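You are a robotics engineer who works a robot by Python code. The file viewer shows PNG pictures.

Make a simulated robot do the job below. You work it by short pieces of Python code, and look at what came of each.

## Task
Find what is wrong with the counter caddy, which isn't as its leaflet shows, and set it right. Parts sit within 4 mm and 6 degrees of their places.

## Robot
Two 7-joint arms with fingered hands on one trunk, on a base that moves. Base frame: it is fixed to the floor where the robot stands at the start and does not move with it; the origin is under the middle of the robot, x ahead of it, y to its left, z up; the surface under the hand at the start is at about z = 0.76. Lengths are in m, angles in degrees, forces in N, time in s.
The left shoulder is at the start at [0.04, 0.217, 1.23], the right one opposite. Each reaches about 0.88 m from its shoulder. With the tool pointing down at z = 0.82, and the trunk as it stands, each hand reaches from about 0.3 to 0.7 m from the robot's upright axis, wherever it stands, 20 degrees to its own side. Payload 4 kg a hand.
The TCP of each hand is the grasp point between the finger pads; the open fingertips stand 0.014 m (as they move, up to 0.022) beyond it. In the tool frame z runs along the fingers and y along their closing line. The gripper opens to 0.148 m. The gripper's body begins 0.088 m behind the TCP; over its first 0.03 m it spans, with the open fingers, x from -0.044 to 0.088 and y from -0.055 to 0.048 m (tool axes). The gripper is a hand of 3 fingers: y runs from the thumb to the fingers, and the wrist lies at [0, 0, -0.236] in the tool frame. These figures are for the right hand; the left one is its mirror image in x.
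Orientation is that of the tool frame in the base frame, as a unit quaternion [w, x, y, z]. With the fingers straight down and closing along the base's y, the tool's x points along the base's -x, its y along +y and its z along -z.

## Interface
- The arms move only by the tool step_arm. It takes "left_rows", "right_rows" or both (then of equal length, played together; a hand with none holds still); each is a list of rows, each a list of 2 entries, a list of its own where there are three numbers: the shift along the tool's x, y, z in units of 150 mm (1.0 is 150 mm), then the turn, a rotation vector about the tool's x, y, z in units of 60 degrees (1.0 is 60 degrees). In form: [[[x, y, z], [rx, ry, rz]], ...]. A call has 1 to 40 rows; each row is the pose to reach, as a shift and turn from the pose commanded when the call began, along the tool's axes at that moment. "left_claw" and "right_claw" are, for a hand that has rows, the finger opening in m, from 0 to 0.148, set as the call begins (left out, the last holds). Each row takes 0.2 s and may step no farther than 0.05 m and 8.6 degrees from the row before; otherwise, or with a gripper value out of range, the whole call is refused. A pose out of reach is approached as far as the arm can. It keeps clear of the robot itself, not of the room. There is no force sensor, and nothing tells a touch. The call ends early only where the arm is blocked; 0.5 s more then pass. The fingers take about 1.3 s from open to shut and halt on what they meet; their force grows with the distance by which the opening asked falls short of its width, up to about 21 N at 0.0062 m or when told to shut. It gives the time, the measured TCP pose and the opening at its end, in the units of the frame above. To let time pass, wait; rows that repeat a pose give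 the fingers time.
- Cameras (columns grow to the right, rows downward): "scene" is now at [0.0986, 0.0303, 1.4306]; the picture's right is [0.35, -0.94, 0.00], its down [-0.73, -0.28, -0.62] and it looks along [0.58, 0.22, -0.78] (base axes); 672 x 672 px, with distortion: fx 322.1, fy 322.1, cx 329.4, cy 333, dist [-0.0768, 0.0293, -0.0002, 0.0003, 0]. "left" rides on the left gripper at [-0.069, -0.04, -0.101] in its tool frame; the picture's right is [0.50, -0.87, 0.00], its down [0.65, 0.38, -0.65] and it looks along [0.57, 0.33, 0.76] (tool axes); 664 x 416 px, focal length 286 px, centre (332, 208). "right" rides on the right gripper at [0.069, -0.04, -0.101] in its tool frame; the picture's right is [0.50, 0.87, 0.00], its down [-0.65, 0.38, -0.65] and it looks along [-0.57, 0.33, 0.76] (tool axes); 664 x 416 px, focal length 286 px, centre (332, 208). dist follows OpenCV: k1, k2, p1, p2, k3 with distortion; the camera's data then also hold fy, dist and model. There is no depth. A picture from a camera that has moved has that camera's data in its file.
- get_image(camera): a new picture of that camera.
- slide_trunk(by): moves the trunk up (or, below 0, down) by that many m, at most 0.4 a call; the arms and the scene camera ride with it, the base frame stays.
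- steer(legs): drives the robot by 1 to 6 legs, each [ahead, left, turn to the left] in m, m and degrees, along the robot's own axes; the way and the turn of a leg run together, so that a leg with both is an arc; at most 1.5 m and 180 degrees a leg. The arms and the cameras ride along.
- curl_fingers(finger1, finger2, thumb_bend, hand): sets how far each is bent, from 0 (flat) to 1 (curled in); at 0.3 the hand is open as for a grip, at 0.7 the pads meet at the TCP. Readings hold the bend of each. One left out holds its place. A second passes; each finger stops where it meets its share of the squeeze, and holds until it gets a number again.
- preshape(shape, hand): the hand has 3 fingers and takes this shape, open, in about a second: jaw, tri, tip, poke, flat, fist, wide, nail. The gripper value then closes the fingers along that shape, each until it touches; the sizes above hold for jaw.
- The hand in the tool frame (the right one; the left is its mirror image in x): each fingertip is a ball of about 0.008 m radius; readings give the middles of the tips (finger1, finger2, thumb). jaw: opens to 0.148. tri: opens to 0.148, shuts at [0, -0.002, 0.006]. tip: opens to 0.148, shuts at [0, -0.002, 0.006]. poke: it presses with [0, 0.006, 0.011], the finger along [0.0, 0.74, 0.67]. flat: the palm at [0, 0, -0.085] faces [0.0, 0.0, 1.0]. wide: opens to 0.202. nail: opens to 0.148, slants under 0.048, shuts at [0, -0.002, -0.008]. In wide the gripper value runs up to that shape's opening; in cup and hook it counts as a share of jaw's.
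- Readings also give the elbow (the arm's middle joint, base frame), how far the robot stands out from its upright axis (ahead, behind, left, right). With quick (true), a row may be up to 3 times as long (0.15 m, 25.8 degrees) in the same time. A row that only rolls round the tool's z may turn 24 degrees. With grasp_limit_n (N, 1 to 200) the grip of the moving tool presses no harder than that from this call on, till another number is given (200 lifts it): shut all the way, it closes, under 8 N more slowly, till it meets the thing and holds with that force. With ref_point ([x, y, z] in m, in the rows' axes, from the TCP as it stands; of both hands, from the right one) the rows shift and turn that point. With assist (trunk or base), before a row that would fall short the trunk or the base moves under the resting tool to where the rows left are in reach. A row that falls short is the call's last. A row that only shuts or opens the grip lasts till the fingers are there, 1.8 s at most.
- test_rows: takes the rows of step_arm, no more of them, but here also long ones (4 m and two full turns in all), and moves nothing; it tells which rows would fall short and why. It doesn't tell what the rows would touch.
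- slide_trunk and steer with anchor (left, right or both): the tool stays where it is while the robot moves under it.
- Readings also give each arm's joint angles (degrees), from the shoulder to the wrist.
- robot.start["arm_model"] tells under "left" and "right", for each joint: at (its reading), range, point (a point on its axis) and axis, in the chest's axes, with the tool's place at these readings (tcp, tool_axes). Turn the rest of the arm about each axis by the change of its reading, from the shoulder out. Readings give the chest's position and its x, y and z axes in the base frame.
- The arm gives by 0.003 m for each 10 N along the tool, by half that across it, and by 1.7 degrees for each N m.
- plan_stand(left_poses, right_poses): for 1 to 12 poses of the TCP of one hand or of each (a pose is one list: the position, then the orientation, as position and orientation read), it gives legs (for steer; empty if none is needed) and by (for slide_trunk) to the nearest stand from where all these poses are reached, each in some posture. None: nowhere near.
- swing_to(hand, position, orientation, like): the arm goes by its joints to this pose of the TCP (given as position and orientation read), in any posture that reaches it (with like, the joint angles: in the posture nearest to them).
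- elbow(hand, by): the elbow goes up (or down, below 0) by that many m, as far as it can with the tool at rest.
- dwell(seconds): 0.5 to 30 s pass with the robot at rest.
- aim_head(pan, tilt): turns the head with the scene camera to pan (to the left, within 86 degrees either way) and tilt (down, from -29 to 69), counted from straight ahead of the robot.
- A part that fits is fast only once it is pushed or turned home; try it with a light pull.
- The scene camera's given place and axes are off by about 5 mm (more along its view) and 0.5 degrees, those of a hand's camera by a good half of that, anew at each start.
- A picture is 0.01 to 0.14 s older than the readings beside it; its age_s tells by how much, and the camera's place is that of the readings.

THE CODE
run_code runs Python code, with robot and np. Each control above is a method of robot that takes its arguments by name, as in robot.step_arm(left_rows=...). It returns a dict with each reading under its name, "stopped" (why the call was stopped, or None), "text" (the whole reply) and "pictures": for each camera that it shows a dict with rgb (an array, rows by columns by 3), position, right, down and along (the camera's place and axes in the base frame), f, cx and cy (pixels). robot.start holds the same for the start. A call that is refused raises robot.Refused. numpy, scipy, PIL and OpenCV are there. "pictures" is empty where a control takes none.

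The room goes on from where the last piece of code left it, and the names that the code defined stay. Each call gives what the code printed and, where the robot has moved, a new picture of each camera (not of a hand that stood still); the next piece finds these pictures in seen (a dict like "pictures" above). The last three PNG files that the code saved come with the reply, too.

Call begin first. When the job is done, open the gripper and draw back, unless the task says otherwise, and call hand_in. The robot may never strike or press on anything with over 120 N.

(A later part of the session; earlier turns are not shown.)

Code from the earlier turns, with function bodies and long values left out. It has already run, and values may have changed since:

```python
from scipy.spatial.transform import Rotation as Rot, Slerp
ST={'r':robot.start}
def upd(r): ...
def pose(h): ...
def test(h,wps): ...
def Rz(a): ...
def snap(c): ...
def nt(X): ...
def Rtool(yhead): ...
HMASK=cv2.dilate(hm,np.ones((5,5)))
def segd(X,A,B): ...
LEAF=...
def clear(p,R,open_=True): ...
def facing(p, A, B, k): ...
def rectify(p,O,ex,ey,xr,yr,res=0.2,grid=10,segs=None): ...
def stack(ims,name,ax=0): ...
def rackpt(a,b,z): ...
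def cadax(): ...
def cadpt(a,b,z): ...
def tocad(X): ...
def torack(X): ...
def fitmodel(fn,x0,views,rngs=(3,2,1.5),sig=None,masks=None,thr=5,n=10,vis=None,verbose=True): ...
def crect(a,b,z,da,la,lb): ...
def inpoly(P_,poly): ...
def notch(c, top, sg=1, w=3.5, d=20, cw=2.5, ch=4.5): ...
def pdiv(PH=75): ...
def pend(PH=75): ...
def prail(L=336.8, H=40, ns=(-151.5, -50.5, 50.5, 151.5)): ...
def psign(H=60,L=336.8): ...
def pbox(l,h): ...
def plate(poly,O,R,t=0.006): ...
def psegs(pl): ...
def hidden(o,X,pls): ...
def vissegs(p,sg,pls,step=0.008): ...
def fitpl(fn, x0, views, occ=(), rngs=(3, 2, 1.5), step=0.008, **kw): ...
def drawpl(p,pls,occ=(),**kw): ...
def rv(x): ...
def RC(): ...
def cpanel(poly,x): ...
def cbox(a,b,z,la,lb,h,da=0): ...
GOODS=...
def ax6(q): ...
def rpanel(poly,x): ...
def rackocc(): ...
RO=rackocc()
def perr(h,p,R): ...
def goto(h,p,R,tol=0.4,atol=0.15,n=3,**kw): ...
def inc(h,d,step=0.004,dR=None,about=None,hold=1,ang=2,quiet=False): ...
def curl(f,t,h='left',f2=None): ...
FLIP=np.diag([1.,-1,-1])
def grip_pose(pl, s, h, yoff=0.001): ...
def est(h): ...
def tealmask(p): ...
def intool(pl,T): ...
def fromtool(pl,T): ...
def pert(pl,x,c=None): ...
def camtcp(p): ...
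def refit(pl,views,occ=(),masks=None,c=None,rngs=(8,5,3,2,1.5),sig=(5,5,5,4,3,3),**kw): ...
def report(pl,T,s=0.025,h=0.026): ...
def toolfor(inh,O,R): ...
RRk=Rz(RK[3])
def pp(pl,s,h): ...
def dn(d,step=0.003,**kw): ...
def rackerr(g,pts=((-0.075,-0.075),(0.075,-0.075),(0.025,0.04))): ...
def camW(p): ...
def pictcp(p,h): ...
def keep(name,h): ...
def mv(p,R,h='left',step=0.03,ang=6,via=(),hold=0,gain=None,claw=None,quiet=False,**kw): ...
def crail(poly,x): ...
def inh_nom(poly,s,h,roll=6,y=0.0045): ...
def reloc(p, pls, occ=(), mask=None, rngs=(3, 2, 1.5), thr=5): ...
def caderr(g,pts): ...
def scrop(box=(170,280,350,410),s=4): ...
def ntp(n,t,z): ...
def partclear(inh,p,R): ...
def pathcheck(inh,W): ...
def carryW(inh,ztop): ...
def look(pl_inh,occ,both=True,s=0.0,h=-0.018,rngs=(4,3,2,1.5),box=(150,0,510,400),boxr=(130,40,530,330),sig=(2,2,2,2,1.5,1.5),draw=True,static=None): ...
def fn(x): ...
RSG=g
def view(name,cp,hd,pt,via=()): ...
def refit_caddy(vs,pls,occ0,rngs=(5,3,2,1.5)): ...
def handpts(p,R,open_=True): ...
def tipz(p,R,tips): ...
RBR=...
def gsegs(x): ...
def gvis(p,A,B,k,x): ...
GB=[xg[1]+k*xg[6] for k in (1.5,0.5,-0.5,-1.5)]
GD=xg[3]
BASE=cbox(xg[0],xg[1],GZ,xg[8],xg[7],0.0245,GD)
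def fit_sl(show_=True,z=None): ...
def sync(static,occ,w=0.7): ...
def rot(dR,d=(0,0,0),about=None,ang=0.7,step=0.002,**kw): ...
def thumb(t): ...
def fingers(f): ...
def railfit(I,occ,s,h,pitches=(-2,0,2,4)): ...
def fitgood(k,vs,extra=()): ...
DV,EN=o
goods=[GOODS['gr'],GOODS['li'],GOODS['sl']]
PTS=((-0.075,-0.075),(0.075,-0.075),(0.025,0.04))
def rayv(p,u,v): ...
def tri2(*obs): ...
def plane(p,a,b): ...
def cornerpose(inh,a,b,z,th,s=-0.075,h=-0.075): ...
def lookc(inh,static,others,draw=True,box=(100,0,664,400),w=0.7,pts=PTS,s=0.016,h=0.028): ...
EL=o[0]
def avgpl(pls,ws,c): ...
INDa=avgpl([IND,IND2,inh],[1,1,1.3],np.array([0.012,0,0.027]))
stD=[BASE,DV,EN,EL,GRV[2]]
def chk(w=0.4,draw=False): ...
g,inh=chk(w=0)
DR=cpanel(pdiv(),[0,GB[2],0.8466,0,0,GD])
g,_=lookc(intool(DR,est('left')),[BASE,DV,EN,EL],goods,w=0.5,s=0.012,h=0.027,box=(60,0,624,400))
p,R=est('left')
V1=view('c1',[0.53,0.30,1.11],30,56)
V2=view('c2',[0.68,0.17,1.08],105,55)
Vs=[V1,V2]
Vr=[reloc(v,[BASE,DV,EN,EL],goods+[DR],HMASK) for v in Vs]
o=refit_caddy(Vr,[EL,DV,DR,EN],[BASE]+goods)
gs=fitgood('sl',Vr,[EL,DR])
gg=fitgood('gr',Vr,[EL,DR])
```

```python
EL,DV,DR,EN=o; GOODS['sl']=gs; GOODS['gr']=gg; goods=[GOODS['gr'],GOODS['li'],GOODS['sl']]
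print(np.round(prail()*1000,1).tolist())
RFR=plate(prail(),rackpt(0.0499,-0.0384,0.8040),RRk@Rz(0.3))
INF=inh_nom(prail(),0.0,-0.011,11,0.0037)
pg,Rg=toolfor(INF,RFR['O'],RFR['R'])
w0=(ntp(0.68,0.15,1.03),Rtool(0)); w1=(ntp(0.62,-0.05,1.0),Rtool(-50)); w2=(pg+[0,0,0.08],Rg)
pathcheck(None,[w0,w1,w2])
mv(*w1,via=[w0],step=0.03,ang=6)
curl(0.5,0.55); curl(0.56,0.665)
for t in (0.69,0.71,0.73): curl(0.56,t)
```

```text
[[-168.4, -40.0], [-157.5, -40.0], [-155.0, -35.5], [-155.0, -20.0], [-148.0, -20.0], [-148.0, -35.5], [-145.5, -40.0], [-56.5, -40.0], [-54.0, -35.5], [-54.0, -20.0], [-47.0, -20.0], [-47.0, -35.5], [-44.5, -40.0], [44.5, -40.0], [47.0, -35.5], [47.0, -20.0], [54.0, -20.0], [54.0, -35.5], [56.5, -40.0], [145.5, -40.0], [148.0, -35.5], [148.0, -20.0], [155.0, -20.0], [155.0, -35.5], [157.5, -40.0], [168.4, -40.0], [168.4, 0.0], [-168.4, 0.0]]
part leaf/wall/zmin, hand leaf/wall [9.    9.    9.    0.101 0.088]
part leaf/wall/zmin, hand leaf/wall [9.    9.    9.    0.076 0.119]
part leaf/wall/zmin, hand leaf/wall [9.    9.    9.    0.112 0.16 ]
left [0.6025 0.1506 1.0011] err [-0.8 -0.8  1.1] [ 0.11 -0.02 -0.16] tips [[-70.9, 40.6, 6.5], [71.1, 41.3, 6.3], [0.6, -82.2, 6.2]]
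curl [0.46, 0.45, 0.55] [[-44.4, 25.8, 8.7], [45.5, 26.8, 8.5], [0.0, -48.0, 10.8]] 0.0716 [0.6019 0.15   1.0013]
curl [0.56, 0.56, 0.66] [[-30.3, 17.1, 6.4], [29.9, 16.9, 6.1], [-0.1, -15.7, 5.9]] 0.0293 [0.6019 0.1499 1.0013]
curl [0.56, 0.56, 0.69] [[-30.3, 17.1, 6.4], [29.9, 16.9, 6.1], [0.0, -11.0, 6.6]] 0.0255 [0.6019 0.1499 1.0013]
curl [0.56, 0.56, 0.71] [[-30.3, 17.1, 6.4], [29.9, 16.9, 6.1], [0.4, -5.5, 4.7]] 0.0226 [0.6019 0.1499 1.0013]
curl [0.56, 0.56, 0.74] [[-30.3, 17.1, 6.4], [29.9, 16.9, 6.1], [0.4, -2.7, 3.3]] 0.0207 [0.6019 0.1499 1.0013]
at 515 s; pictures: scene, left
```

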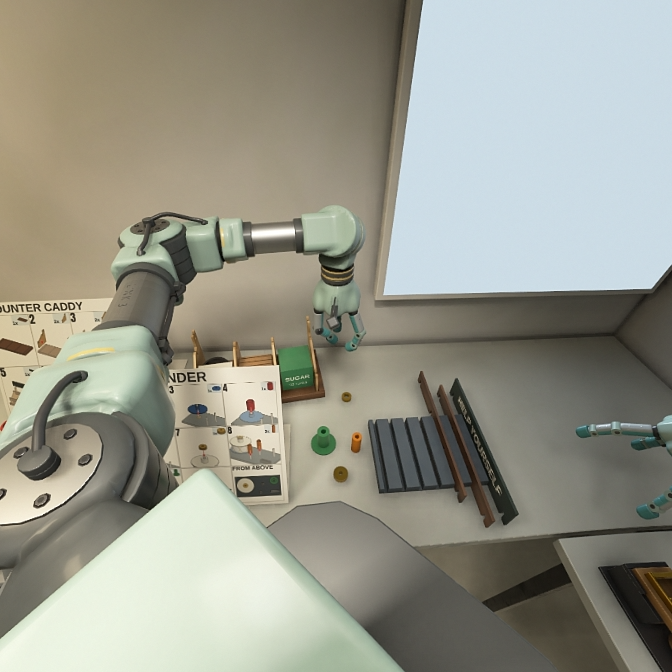

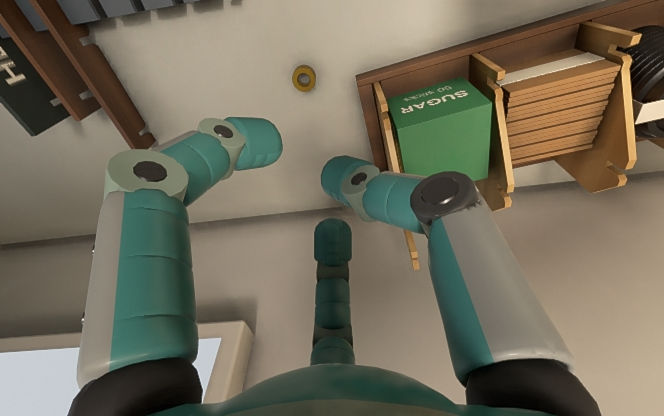

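```python
curl(0.54,0.67); curl(0.54,0.70)
INA=inh_nom(prail(),0.0,-0.009,11,0.0054)
pg,Rg=toolfor(INA,RFR['O'],RFR['R'])
mv(pg+[0,0,0.07],Rg,step=0.025,ang=5)
A=sync(RO,[RSG,RBR,RFR])
mv(pg+[0,0,0.022],Rg,step=0.01,hold=1)
A=sync(RO,[RSG,RBR,RFR])
g,inh=look(intool(RFR,est('left')),RO+[RSG,RBR],s=0,h=-0.009,static=RO,boxr=(130,160,530,416))
rackerr(g,pts=((-0.168,-0.04),(0.168,-0.04),(-0.168,0),(0.168,0)))
```

```text
curl [0.54, 0.54, 0.67] [[-33.4, 19.1, 6.3], [33.6, 19.0, 6.7], [-0.1, -13.4, 5.8]] 0.0307 [0.6019 0.1499 1.0013]
curl [0.54, 0.54, 0.7] [[-33.4, 19.1, 6.3], [33.6, 19.0, 6.7], [-0.1, -7.6, 6.4]] 0.0275 [0.6019 0.1499 1.0013]
left [ 0.5803 -0.11    0.8668] err [ 0.1  0.3 -3. ] [0.27 0.03 0.06] tips [[-33.4, 19.1, 6.3], [33.6, 19.0, 6.7], [-0.1, -7.6, 6.4]]
reloc [ 0.2  -1.38 -1.33 -0.01  0.01 -0.02]
true-est [ 0.66 -1.41 -0.68] [-0.01  0.01 -0.02]
left [ 0.5809 -0.1086  0.8221] err [0.7 1.7 0.3] [-0.15 -0.05  0.02] tips [[-33.4, 19.1, 6.3], [33.6, 19.0, 6.7], [-0.1, -7.6, 6.4]]
reloc [-0.12 -0.06  0.03  0.02  0.01  0.01]
true-est [-0.33 -0.18  0.64] [0.   0.   0.01]
reloc [-0.11 -0.06  0.02  0.02  0.01  0.01]
reloc [ 0.48 -1.34 -0.97 -0.04 -0.   -0.04]
fit [ 0.7433  0.2745 -0.3428 -0.3008 -0.0644  0.0539] 
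  sd [0.2542 0.0918 0.0845 0.1775 0.0513 0.0313] med 0.17 n 237 in 0.77
grip point in tool mm [ 0.3  1.5 28.6] rot [10.84  0.07 -0.02]
[array([-117.4,  -39.6,  763.7]), array([218.6, -37.4, 764.1]), array([-117.4,  -39.3,  803.7]), array([218.6, -37.2, 804.1])]
at 521 s; pictures: scene, left, a.png, b.png
```

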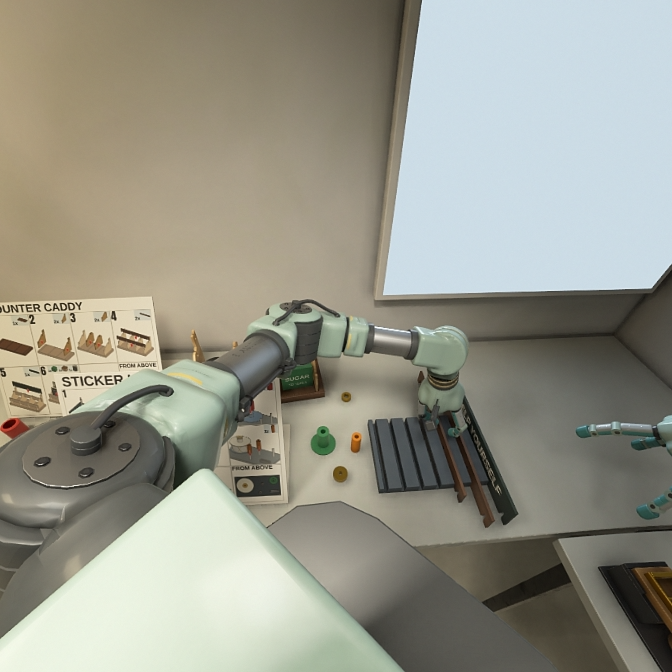

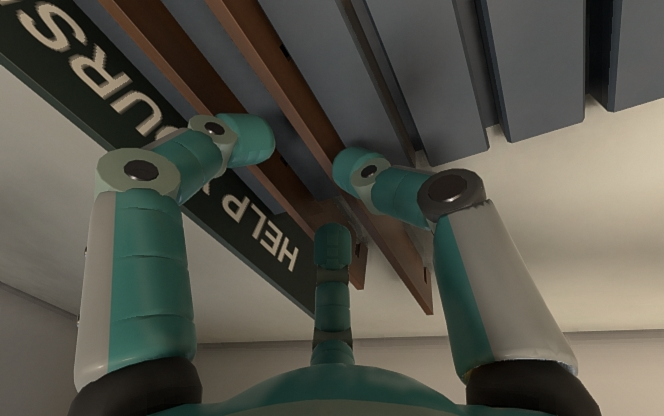

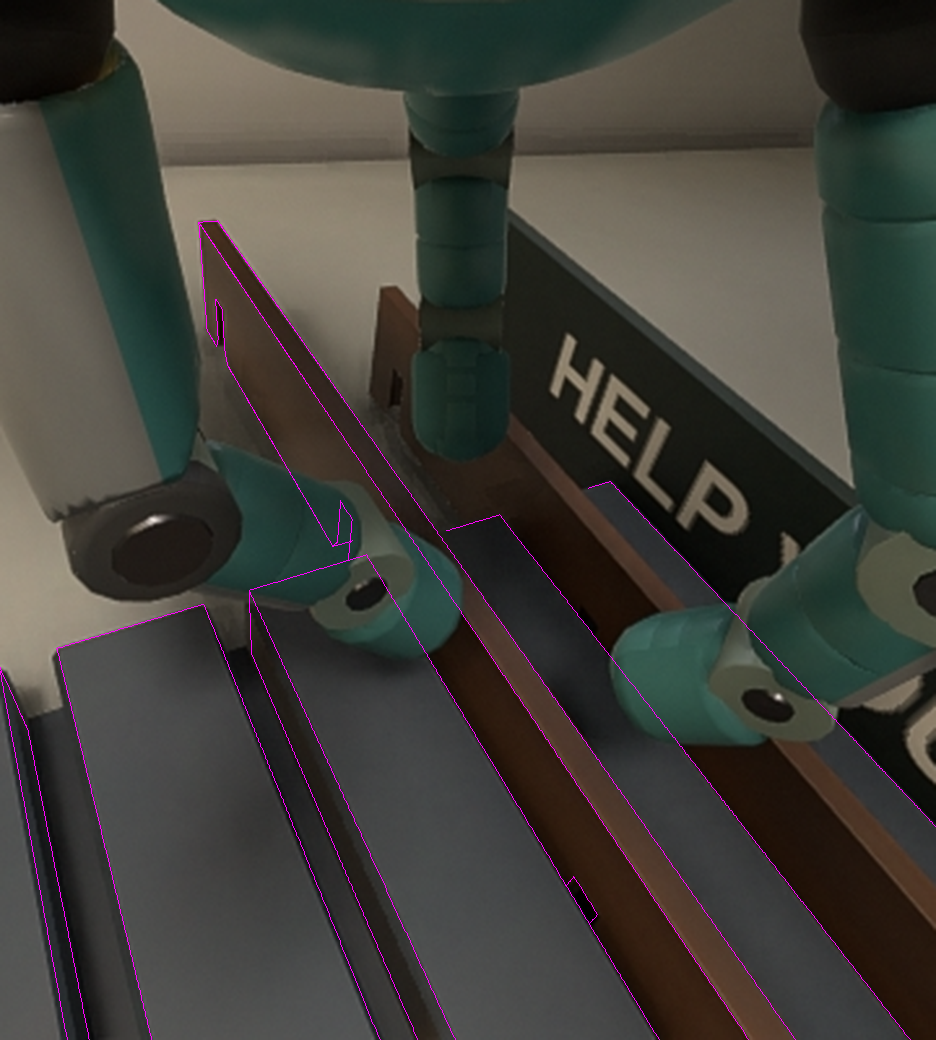

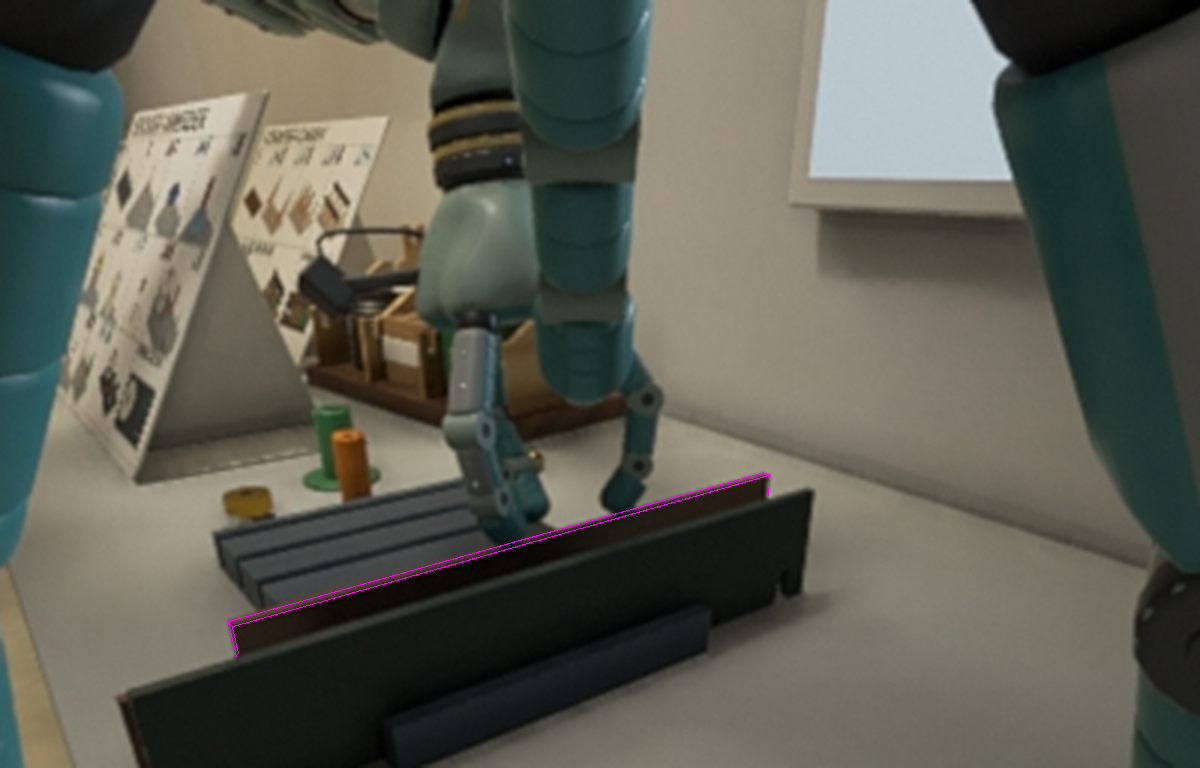

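```python
r=upd(robot.dwell(seconds=0.5)); print(r['text'][:1500])
def armclear(r):
    el=np.array(r['left_elbow']); p,R=pose('left'); wr=p+R@[0,0,-0.236]
    return el,wr
```

```text
clock: 522.0
left_position: [0.5808, -0.1086, 0.8217]
left_orientation: [0.096, 0.982, 0.161, 0.016]
left_grip_width: 0.0275
left_shape: fingers
left_bend: [0.54, 0.54, 0.7]
left_fingertips: [[-0.0334, 0.0191, 0.0063], [0.0336, 0.019, 0.0067], [-0.0001, -0.0076, 0.0064]]
left_joint angles: [66.0, 26.1, -83.7, 78.4, 92.0, -83.0, 30.5]
left_elbow: [0.4723, 0.1986, 1.1087]
right_position: [0.5041, -0.4251, 0.917]
right_orientation: [0.116, -0.353, 0.917, 0.143]
right_grip_width: 0.1478
right_shape: jaw
right_bend: [0.3, 0.3, 0.3]
right_fingertips: [[0.0706, 0.0409, 0.0058], [-0.0713, 0.0416, 0.0067], [0.0009, -0.082, 0.0058]]
right_joint angles: [82.1, 25.0, -95.7, 43.8, -93.3, 89.0, 10.7]
right_elbow: [0.2053, -0.4429, 1.1968]
trunk travel left (down, up): [-0.415, 0.091]
robot x, y, heading: [0.004, 0.0304, -25.0]
stands out: [0.73, 0.276, 0.422, 0.409]
chest position: [0.0132, 0.0264, 1.2445]
chest axes: [[0.906, -0.4232, -0.0055], [0.4232, 0.906, 0.0002], [0.0049, -0.0025, 1.0]]
head pan, tilt: [39.9, 42.0]
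at 522 s; pictures: scene
```

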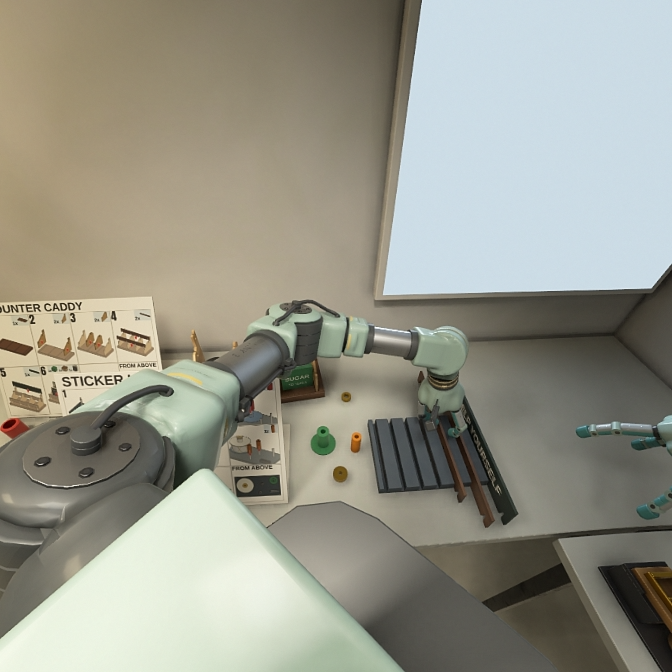

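```python
dn([0,0,0.03],step=0.01)
r=upd(robot.elbow(hand='left',by=0.08)); print(r['stopped'],r['left_elbow'],r['left_joint angles'],r['left_position'],r['chest position'])
p,R=est('left'); pm,Rm=pictcp(snap('left'),'left'); print(np.round((pm-p)*1000,1),np.degrees(Rot.from_matrix(Rm@R.T).as_rotvec()))
```

```text
left [ 0.5794 -0.1086  0.8516] err [-1.   0.8 -0.8] [-0.03 -0.06  0.06] tips [[-33.4, 19.1, 6.3], [33.6, 19.0, 6.7], [-0.1, -7.6, 6.4]]
None [0.4956, 0.1814, 1.205] [85.4, 25.3, -112.3, 81.9, 103.3, -63.6, 30.0] [0.5779, -0.1089, 0.8516] [0.0135, 0.0262, 1.2419]
[1.  0.4 0.4] [-0.0179 -0.0159  0.0203]
at 525 s; pictures: scene, left
```

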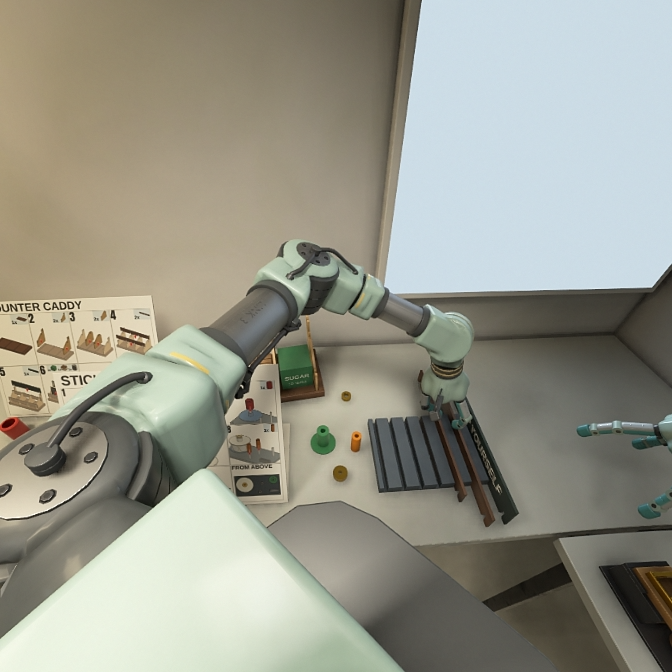

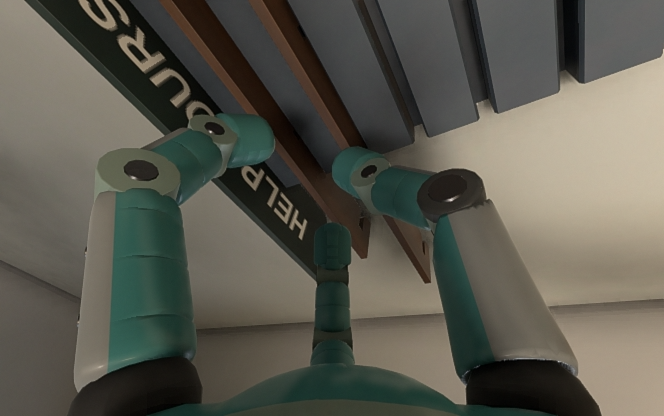

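```python
_upd=upd if '_upd' not in globals() else _upd
def upd(r):
    r=_upd(r); ST['last']=r; return r
def armc():
    r=ST['last']; el=np.array(r['left_elbow']); p,R=pose('left'); wr=p+R@[0,0,-0.236]
    ch=np.array(r['chest position']); ax=np.array(r['chest axes']); sh=ch+ax[1]*0.217+ax[0]*0.03
    pts=[sh+(el-sh)*t for t in np.linspace(0,1,15)]+[el+(wr-el)*t for t in np.linspace(0,1,15)]
    d=min(segd(X,np.array(l[0]),np.array(l[1])) for X in pts for l in LEAF)
    print('elbow',el,'arm axis to leaflet top',round(float(d),3),'joints',r['left_joint angles'])
RFR=plate(prail(),rackpt(0.0506,-0.0384,0.8039),RRk@Rz(0.33))
pg,Rg=toolfor(INA,RFR['O'],RFR['R'])
mv(pg+[0,0,0.02],Rg,step=0.01,hold=1); armc()
A=sync(RO,[RSG,RBR,RFR])
mv(pg,Rg,step=0.004,hold=1,gain=0.2); armc()
g,inh=look(intool(RFR,est('left')),RO+[RSG,RBR],s=0,h=-0.009,static=RO,boxr=(130,160,530,416))
rackerr(g,pts=((-0.168,-0.04),(0.168,-0.04),(-0.168,0),(0.168,0)))
```

```text
left [ 0.5819 -0.1102  0.8196] err [ 1.  -0.2 -0.2] [-0.09  0.06  0.06] tips [[-33.4, 19.1, 6.3], [33.6, 19.0, 6.7], [-0.1, -7.6, 6.4]]
elbow [0.4925 0.1756 1.1819] arm axis to leaflet top 0.16 joints [81.5, 23.9, -112.0, 77.9, 101.0, -61.3, 27.8]
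reloc [-0.63 -1.59  1.29 -0.01  0.01  0.  ]
true-est [-0.68 -0.6   1.07] [-0.02  0.03  0.01]
left [ 0.5823 -0.1097  0.7995] err [ 1.4  0.3 -0.2] [ 0.31  0.23 -0.02] tips [[-33.4, 19.1, 6.3], [33.6, 19.0, 6.7], [-0.1, -7.6, 6.4]]
elbow [0.4934 0.1698 1.1694] arm axis to leaflet top 0.151 joints [79.2, 22.9, -111.9, 75.0, 100.3, -60.5, 26.2]
reloc [-0.83 -1.32 -0.23  0.02  0.01  0.  ]
reloc [ 0.49 -1.3  -0.92 -0.05 -0.01 -0.03]
fit [-1.2395  0.7188  0.0587 -0.734  -0.0512  0.0597] 
  sd [0.3364 0.0552 0.0788 0.1356 0.0462 0.0325] med 0.17 n 250 in 0.78
grip point in tool mm [-1.5  4.8  5.7] rot [10.16  0.09 -0.06]
[array([-117.8,  -39.9,  764. ]), array([218.2, -37.6, 763.8]), array([-117.7,  -39.6,  804. ]), array([218.2, -37.3, 803.8])]
at 528 s; pictures: scene, left, a.png, b.png
```

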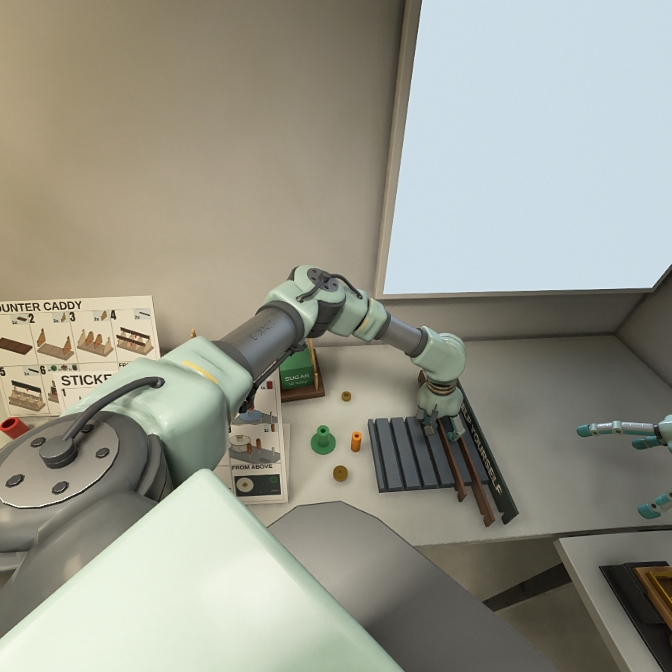

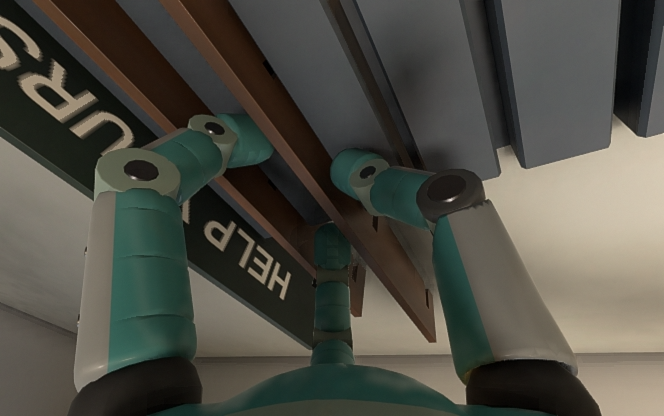

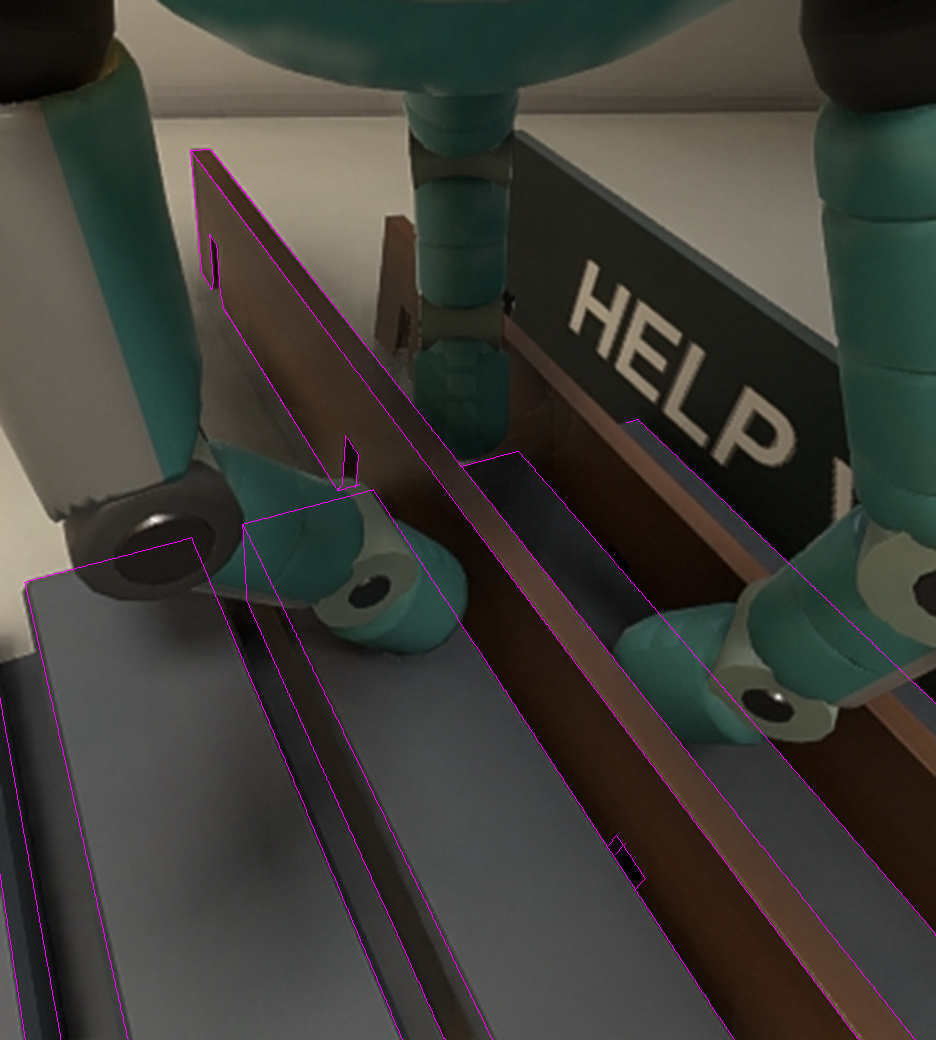

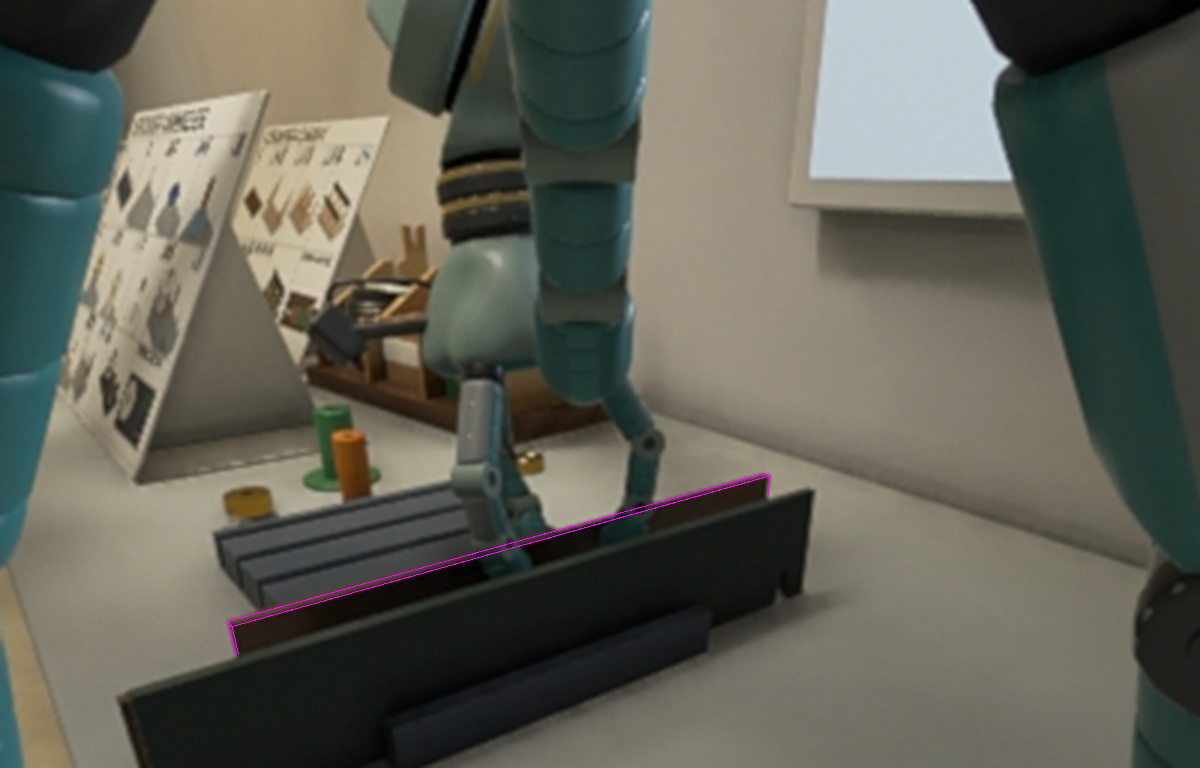

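```python
curl(0.60,0.715)
dn(np.array([0,0,-0.0017])-RRk[:,0]*0.001,step=0.001,gain=0)
curl(0.645,0.75)
RPT=((-0.168,-0.04),(0.168,-0.04),(-0.168,0),(0.168,0))
g,inh=look(inh_nom(prail(),0.0,-0.0105,11,0.004),RO+[RSG,RBR],s=0,h=-0.0105,static=RO,draw=False); rackerr(g,RPT)
dn([0,0,0.028],step=0.004,gain=0.3)
g,INF=look(inh,RO+[RSG,RBR],s=0,h=-0.0105,static=RO,boxr=(130,160,530,416)); rackerr(g,RPT)
```

```text
curl [0.62, 0.61, 0.7] [[-21.7, 11.6, 4.9], [21.3, 11.5, 6.0], [-0.1, -7.6, 6.4]] 0.0133 [ 0.5816 -0.1118  0.8009]
left [ 0.5819 -0.1108  0.8004] err [ 1.7 -0.5  2.4] [ 0.15 -0.04  0.12] tips [[-20.7, 11.5, 6.4], [21.3, 11.5, 6.0], [0.2, -8.5, 5.0]]
curl [0.62, 0.62, 0.72] [[-19.2, 13.8, 5.9], [19.4, 14.2, 6.0], [0.3, -3.8, 2.5]] 0.0102 [ 0.5788 -0.1094  0.7981]
reloc [ 0.02 -0.98 -0.28  0.    0.    0.  ]
reloc [ 0.45 -1.29 -0.91 -0.04 -0.01 -0.03]
fit [-0.5595 -0.7712  0.9855 -1.7936 -0.0913  0.1522] 
  sd [0.2503 0.0543 0.0771 0.1283 0.0419 0.0295] med 0.16 n 248 in 0.8
grip point in tool mm [-0.5  5.1  5.1] rot [ 9.21  0.11 -0.14]
[array([-118.6,  -39.7,  763.9]), array([217.4, -37.2, 764. ]), array([-118.6,  -38.7,  803.9]), array([217.4, -36.2, 804. ])]
left [ 0.581  -0.1104  0.8262] err [ 0.7 -0.1  0.2] [0.2  0.05 0.08] tips [[-18.8, 11.3, 6.3], [18.8, 12.5, 5.9], [-0.1, -4.7, 2.9]]
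reloc [-0.42 -0.16  0.14  0.02  0.   -0.01]
reloc [ 0.51 -1.51 -0.94 -0.03  0.01 -0.03]
fit [ 0.1286  2.1553 -0.3832 -3.5252  0.08   -0.3389] 
  sd [0.0619 0.0444 0.0699 0.0734 0.0376 0.0206] med 0.19 n 372 in 0.77
grip point in tool mm [-0.5  3.2  4.8] rot [5.68 0.   0.19]
[array([-118.1,  -39.6,  792.5]), array([217.9, -38.3, 792.5]), array([-118.1,  -36.1,  832.3]), array([217.9, -34.9, 832.4])]
at 534 s; pictures: scene, left, a.png, b.png
```

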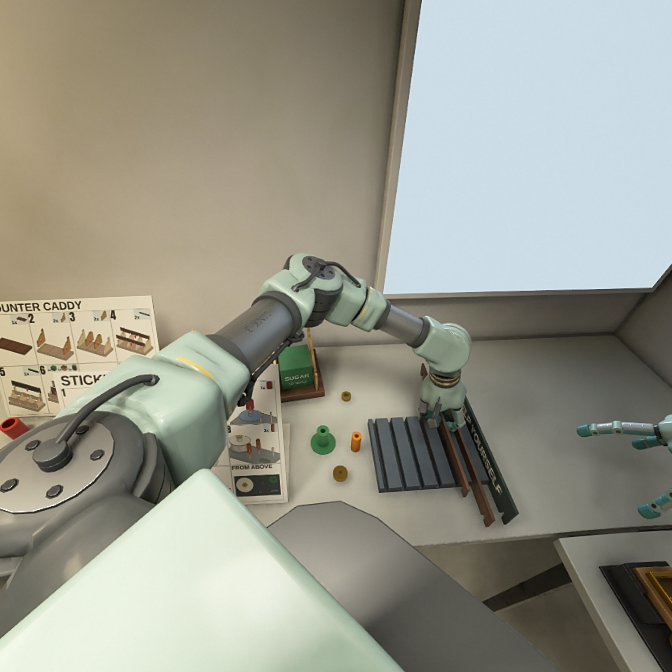

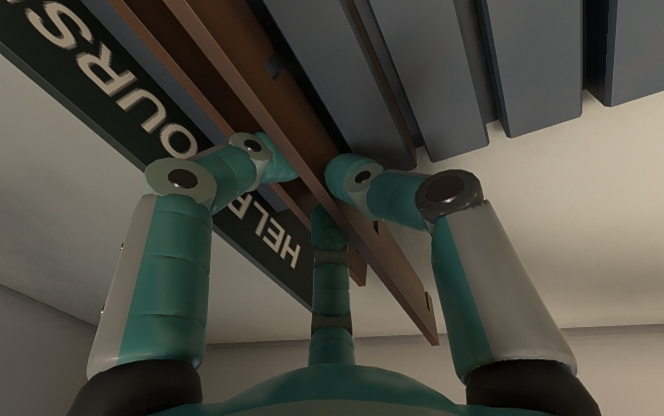

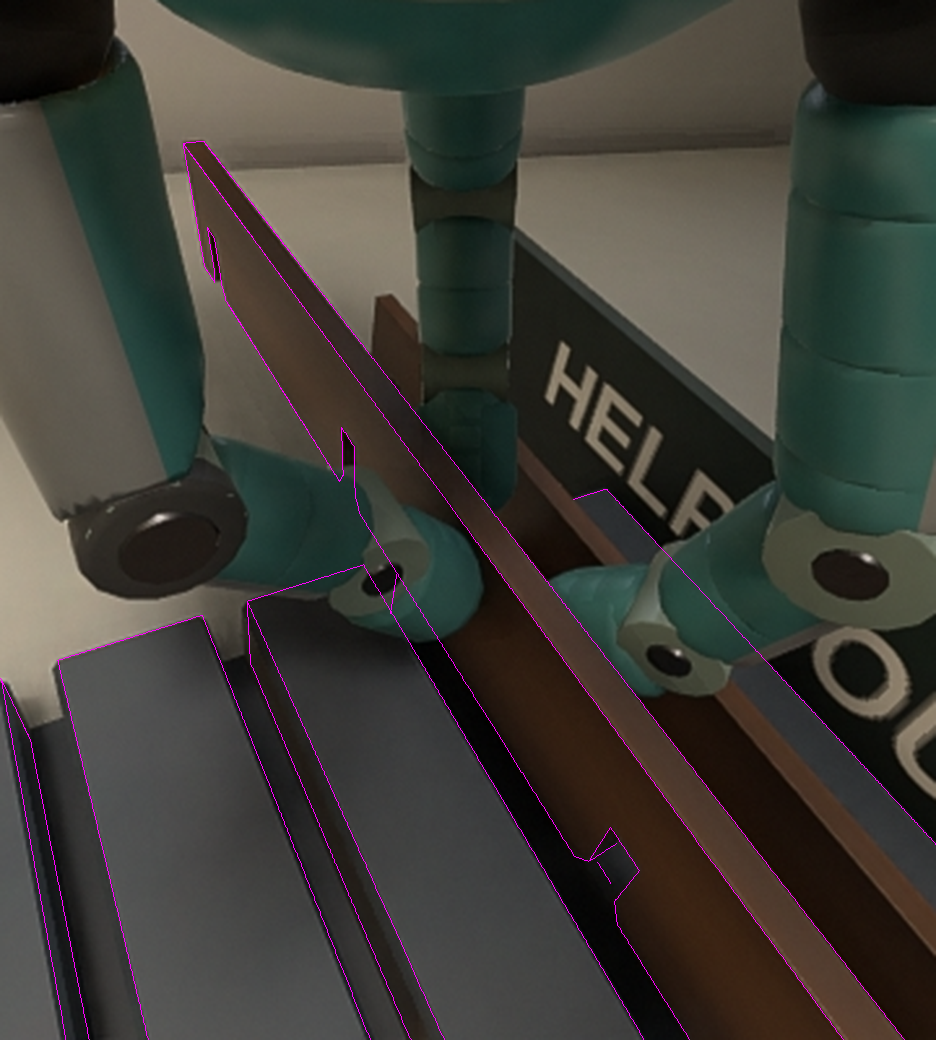

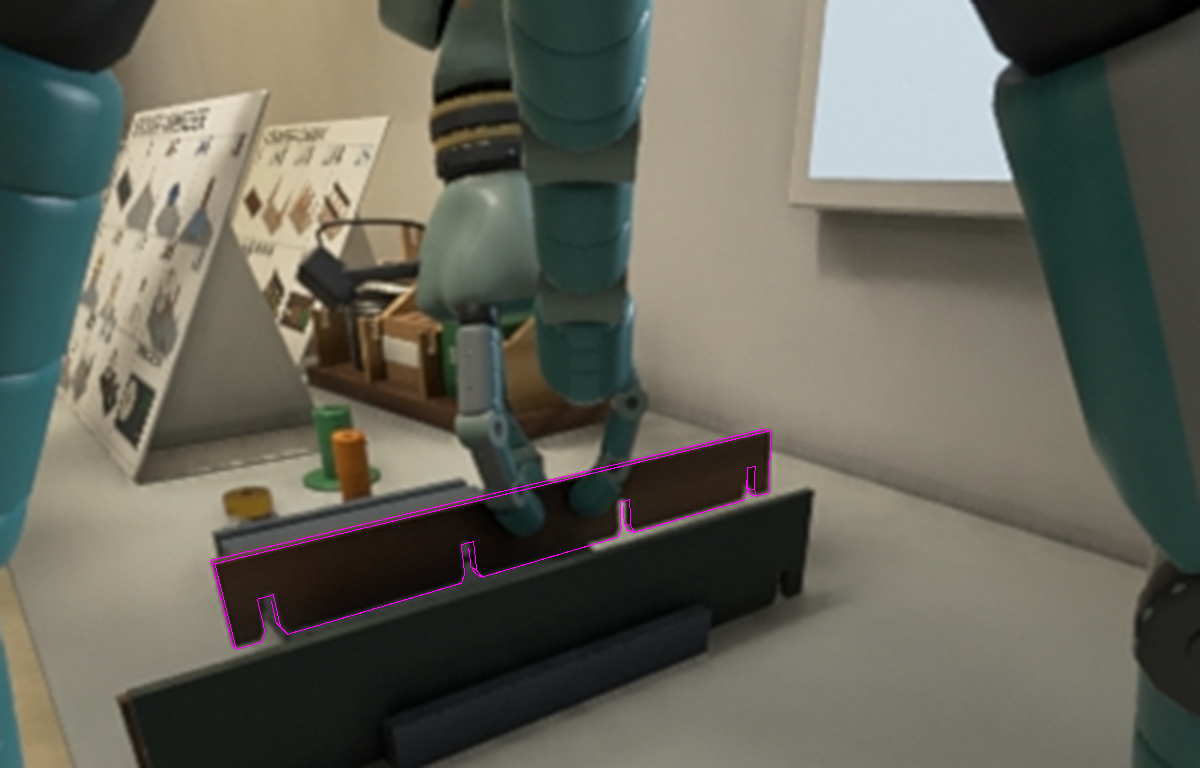

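```python
curl(0.645,0.75)
dn([0,0,0.03],step=0.006,gain=0.4)
g,INF=look(INF,RO+[RSG,RBR],s=0,h=-0.0105,static=RO,boxr=(130,160,530,416),rngs=(6,4,3,2,1.5),sig=(2,2,2,4,1.5,1.5)); rackerr(g,RPT)
RS_=RC()@Rz(90+GD)
WF=[toolfor(INF,rackpt(0.05,-0.038,0.98),RRk)]+carryW(INF,0.99)[::-1]+[toolfor(INF,cadpt(-0.0618,0.001,0.96),RS_)]
pathcheck(INF,WF); test('left',WF+[toolfor(INF,cadpt(-0.0618,0.001,0.865),RS_)]);
```

```text
curl [0.62, 0.62, 0.72] [[-17.3, 13.5, 8.1], [18.5, 11.9, 7.6], [0.2, -2.8, 4.3]] 0.0093 [ 0.5796 -0.1111  0.8263]
left [ 0.5804 -0.109   0.8562] err [-0.   1.3  0.1] [ 0.16  0.   -0.02] tips [[-17.3, 13.5, 8.1], [18.5, 11.9, 7.6], [0.2, -2.8, 4.3]]
reloc [-0.19 -1.32 -0.82 -0.    0.02 -0.02]
reloc [ 0.45 -1.4  -0.96 -0.05 -0.02 -0.03]
fit [-0.0678 -1.7124 -0.6883  9.6931 -0.2571  0.8344] 
  sd [0.062  0.0456 0.0773 0.0896 0.0332 0.0222] med 0.32 n 326 in 0.65
grip point in tool mm [-0.5  4.   6.1] rot [15.37  0.32 -0.63]
[array([-117.7,  -37.6,  819.9]), array([218.3, -32. , 821.6]), array([-117.8,  -40.9,  859.8]), array([218.1, -35.3, 861.5])]
part leaf/wall/zmin, hand leaf/wall [0.36  0.112 0.845 0.26  0.227]
part leaf/wall/zmin, hand leaf/wall [0.258 0.099 0.942 0.207 0.193]
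part leaf/wall/zmin, hand leaf/wall [0.149 0.138 0.95  0.151 0.146]
part leaf/wall/zmin, hand leaf/wall [0.119 0.134 0.95  0.08  0.133]
part leaf/wall/zmin, hand leaf/wall [0.104 0.149 0.92  0.026 0.143]
every row is in reach
left fingertips at the last pose, as now bent (base frame): [[0.578, 0.327, 0.853], [0.562, 0.36, 0.852], [0.556, 0.337, 0.852]]
at 536 s; pictures: scene, left, a.png, b.png
```

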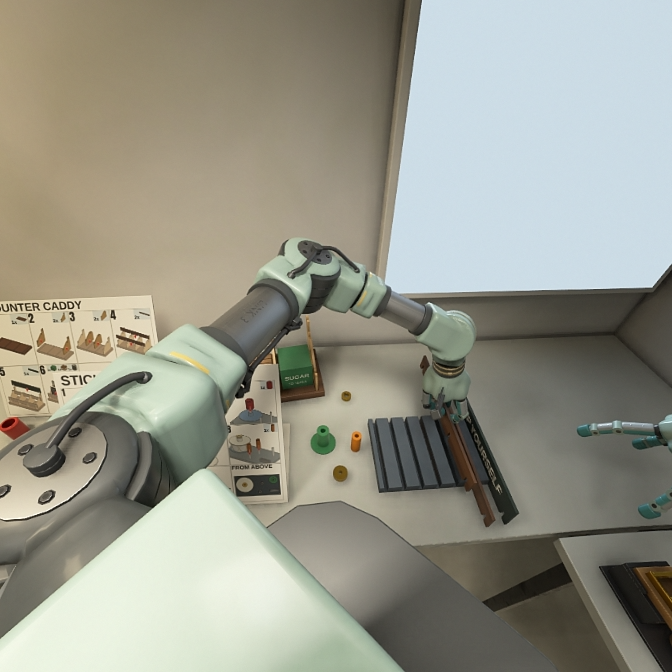

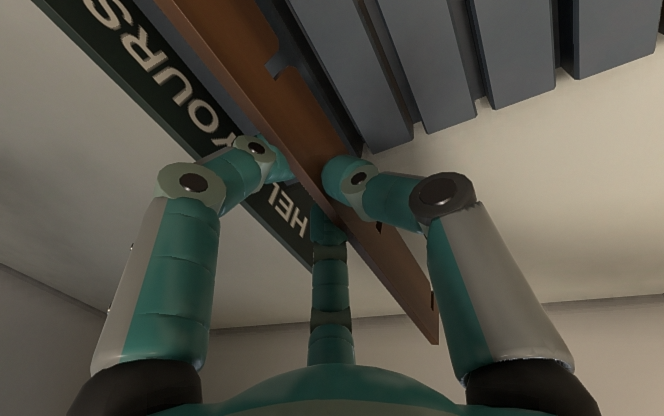

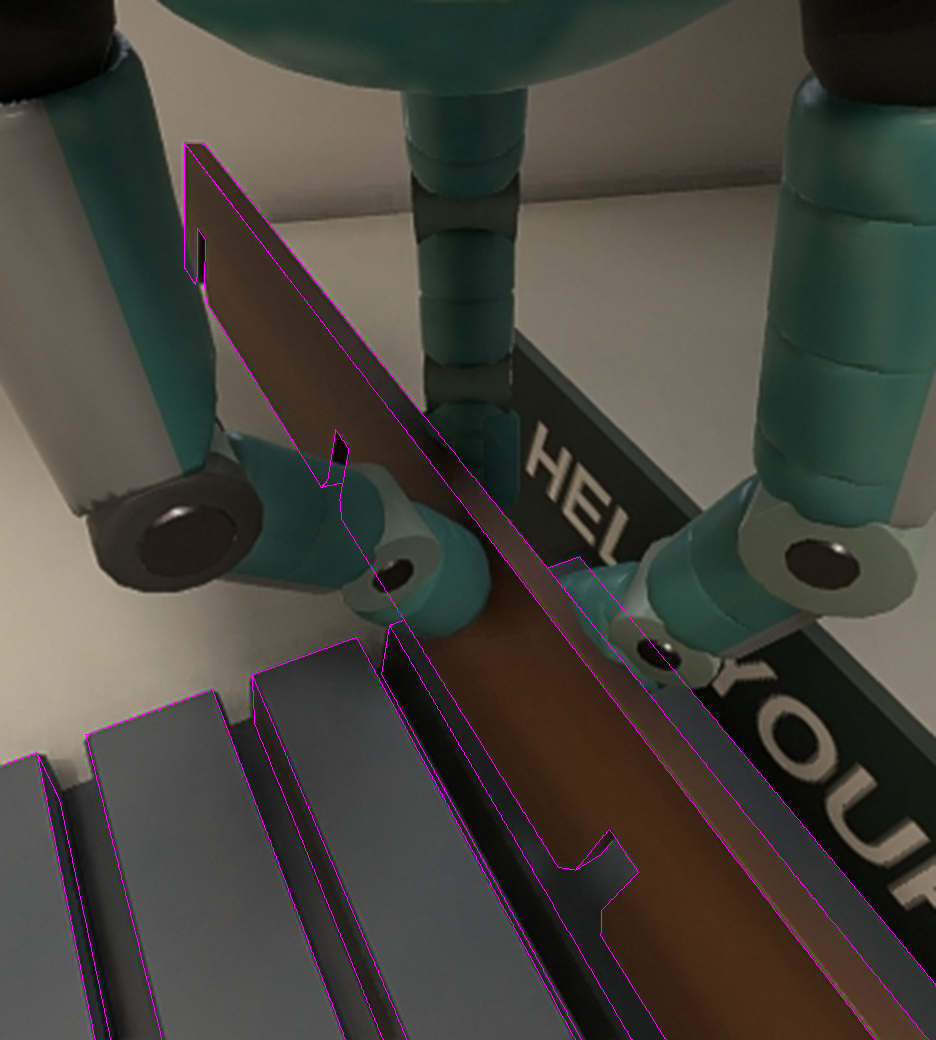

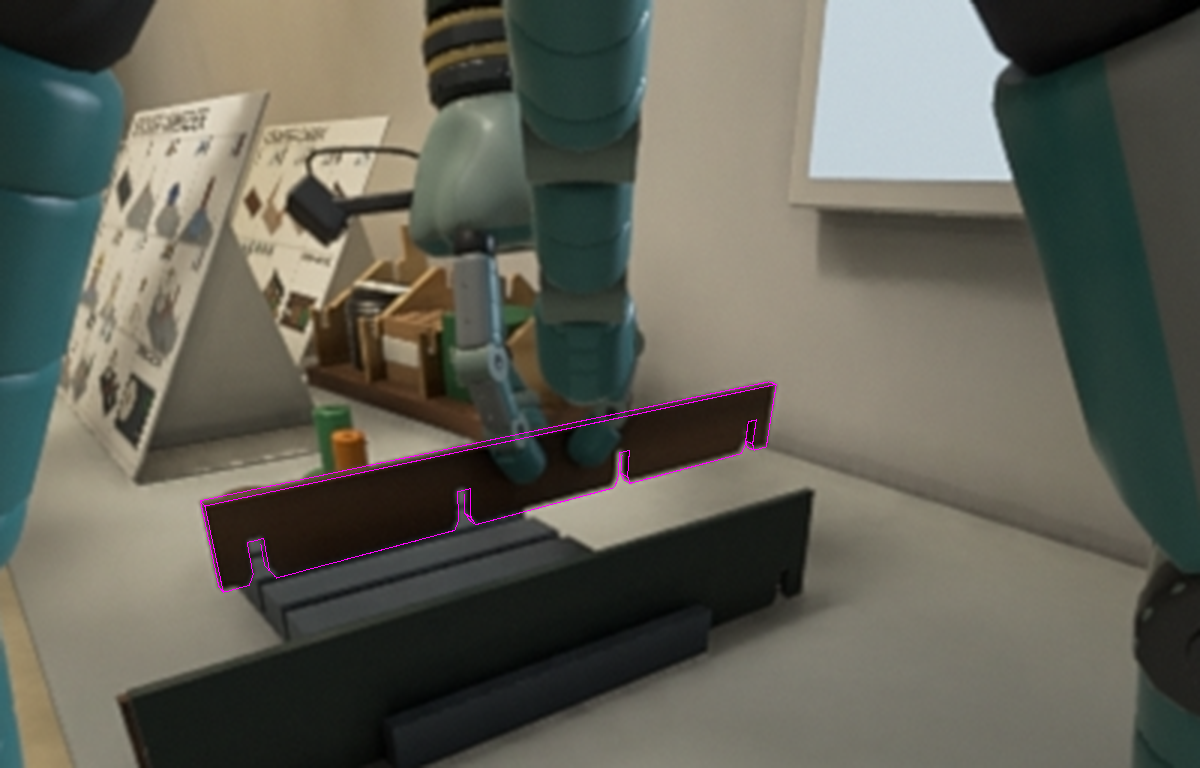

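```python
for z in (0.99,0.96,0.93,0.9,0.865):
    p,R=toolfor(INF,cadpt(-0.0618,0.001,z),RS_)
    out=[]
    for X,rad in handpts(p,R,False)[:4]:
        l=LEAF[0]; out.append((np.round(nt(X),3).tolist(),round(X[2],3),round(float(min(segd(X,np.array(l[0])*(1-s)+np.array(l[2])*s,np.array(l[1])*(1-s)+np.array(l[3])*s) for s in np.linspace(0,1,15))-rad),3)))
    print(z,clear(p,R,False),out)
print(nt(np.array(LEAF[0][0])),nt(np.array(LEAF[0][1])))
```

```text
0.99 {'leaf': 0.042, 'wall': 0.178, 'zmin': 0.964} [([0.571, 0.057, 1.084], np.float64(1.084), 0.044), ([0.606, 0.139, 1.09], np.float64(1.09), 0.051), ([0.59, 0.138, 1.148], np.float64(1.148), 0.101), ([0.573, 0.136, 1.212], np.float64(1.212), 0.134)]
0.96 {'leaf': 0.026, 'wall': 0.178, 'zmin': 0.934} [([0.571, 0.057, 1.054], np.float64(1.054), 0.026), ([0.606, 0.139, 1.06], np.float64(1.06), 0.036), ([0.59, 0.138, 1.118], np.float64(1.118), 0.076), ([0.573, 0.136, 1.182], np.float64(1.182), 0.105)]
0.93 {'leaf': 0.021, 'wall': 0.178, 'zmin': 0.904} [([0.571, 0.057, 1.024], np.float64(1.024), 0.021), ([0.606, 0.139, 1.03], np.float64(1.03), 0.031), ([0.59, 0.138, 1.088], np.float64(1.088), 0.054), ([0.573, 0.136, 1.152], np.float64(1.152), 0.077)]
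0.9 {'leaf': 0.033, 'wall': 0.178, 'zmin': 0.874} [([0.571, 0.057, 0.994], np.float64(0.994), 0.033), ([0.606, 0.139, 1.0], np.float64(1.0), 0.036), ([0.59, 0.138, 1.058], np.float64(1.058), 0.038), ([0.573, 0.136, 1.122], np.float64(1.122), 0.05)]
0.865 {'leaf': 0.021, 'wall': 0.178, 'zmin': 0.839} [([0.571, 0.057, 0.959], np.float64(0.959), 0.049), ([0.606, 0.139, 0.965], np.float64(0.965), 0.052), ([0.59, 0.138, 1.023], np.float64(1.023), 0.033), ([0.573, 0.136, 1.087], np.float64(1.087), 0.021)]
[0.5269 0.4804 1.03  ] [0.5224 0.0618 1.03  ]
at 536 s; pictures: none, as the robot has not moved
```

```python
WF=[toolfor(INF,rackpt(0.05,-0.038,0.98),RRk)]+carryW(INF,0.99)[::-1]+[toolfor(INF,cadpt(-0.04,0.001,0.97),RS_)]
mv(*WF[1],via=WF[:1],step=0.02,ang=3)
mv(*WF[2],step=0.02,ang=3); armc()
mv(*WF[4],via=WF[3:4],step=0.02,ang=3,hold=1); armc()
stC=[BASE,DV,EN,EL,DR]
g,inh=lookc(INF,stC,goods,s=0,h=-0.0105,pts=RPT,box=(60,0,624,400))
```

```text
left [ 0.5874 -0.0278  0.9847] err [-0.2  0.3  0.4] [-0.24  0.06 -0.02] tips [[-17.3, 13.5, 8.1], [18.5, 11.9, 7.6], [0.2, -2.8, 4.3]]
left [0.6385 0.092  0.9845] err [-0.6  0.9  0.2] [ 0.13 -0.14 -0.11] tips [[-17.3, 13.5, 8.1], [18.5, 11.9, 7.6], [0.2, -2.8, 4.3]]
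elbow [0.4723 0.3227 1.3163] arm axis to leaflet top 0.235 joints [109.7, 46.8, -125.4, 102.6, 104.2, -78.3, 113.1]
left [0.5754 0.3476 0.9641] err [-0.5 -0.1 -0.2] [0.31 0.06 0.01] tips [[-17.3, 13.5, 8.1], [18.5, 11.9, 7.6], [0.2, -2.8, 4.3]]
elbow [0.3273 0.5221 1.2484] arm axis to leaflet top 0.175 joints [110.6, 88.1, -121.6, 115.8, 97.4, -91.7, 108.6]
reloc [ 0.24 -0.53 -0.72 -0.03  0.01  0.02]
fit [ 0.1592 -0.3925 -0.4353  0.1052 -0.0939  0.0485] 
  sd [0.0782 0.2647 0.3188 0.1571 0.103  0.0814] med 0.09 n 170 in 0.89
grip point in tool mm [-0.3  4.3  6.6] rot [15.48  0.42 -0.67]
true-est [ 0.68 -0.03  0.21] [-0.02  0.03  0.02]
[array([ -39.5, -166.5,  928.5]), array([-39.3, 169.5, 930.7]), array([ -39.5, -166.7,  968.5]), array([-39.3, 169.2, 970.7])]
at 549 s; pictures: scene, left, a.png
```

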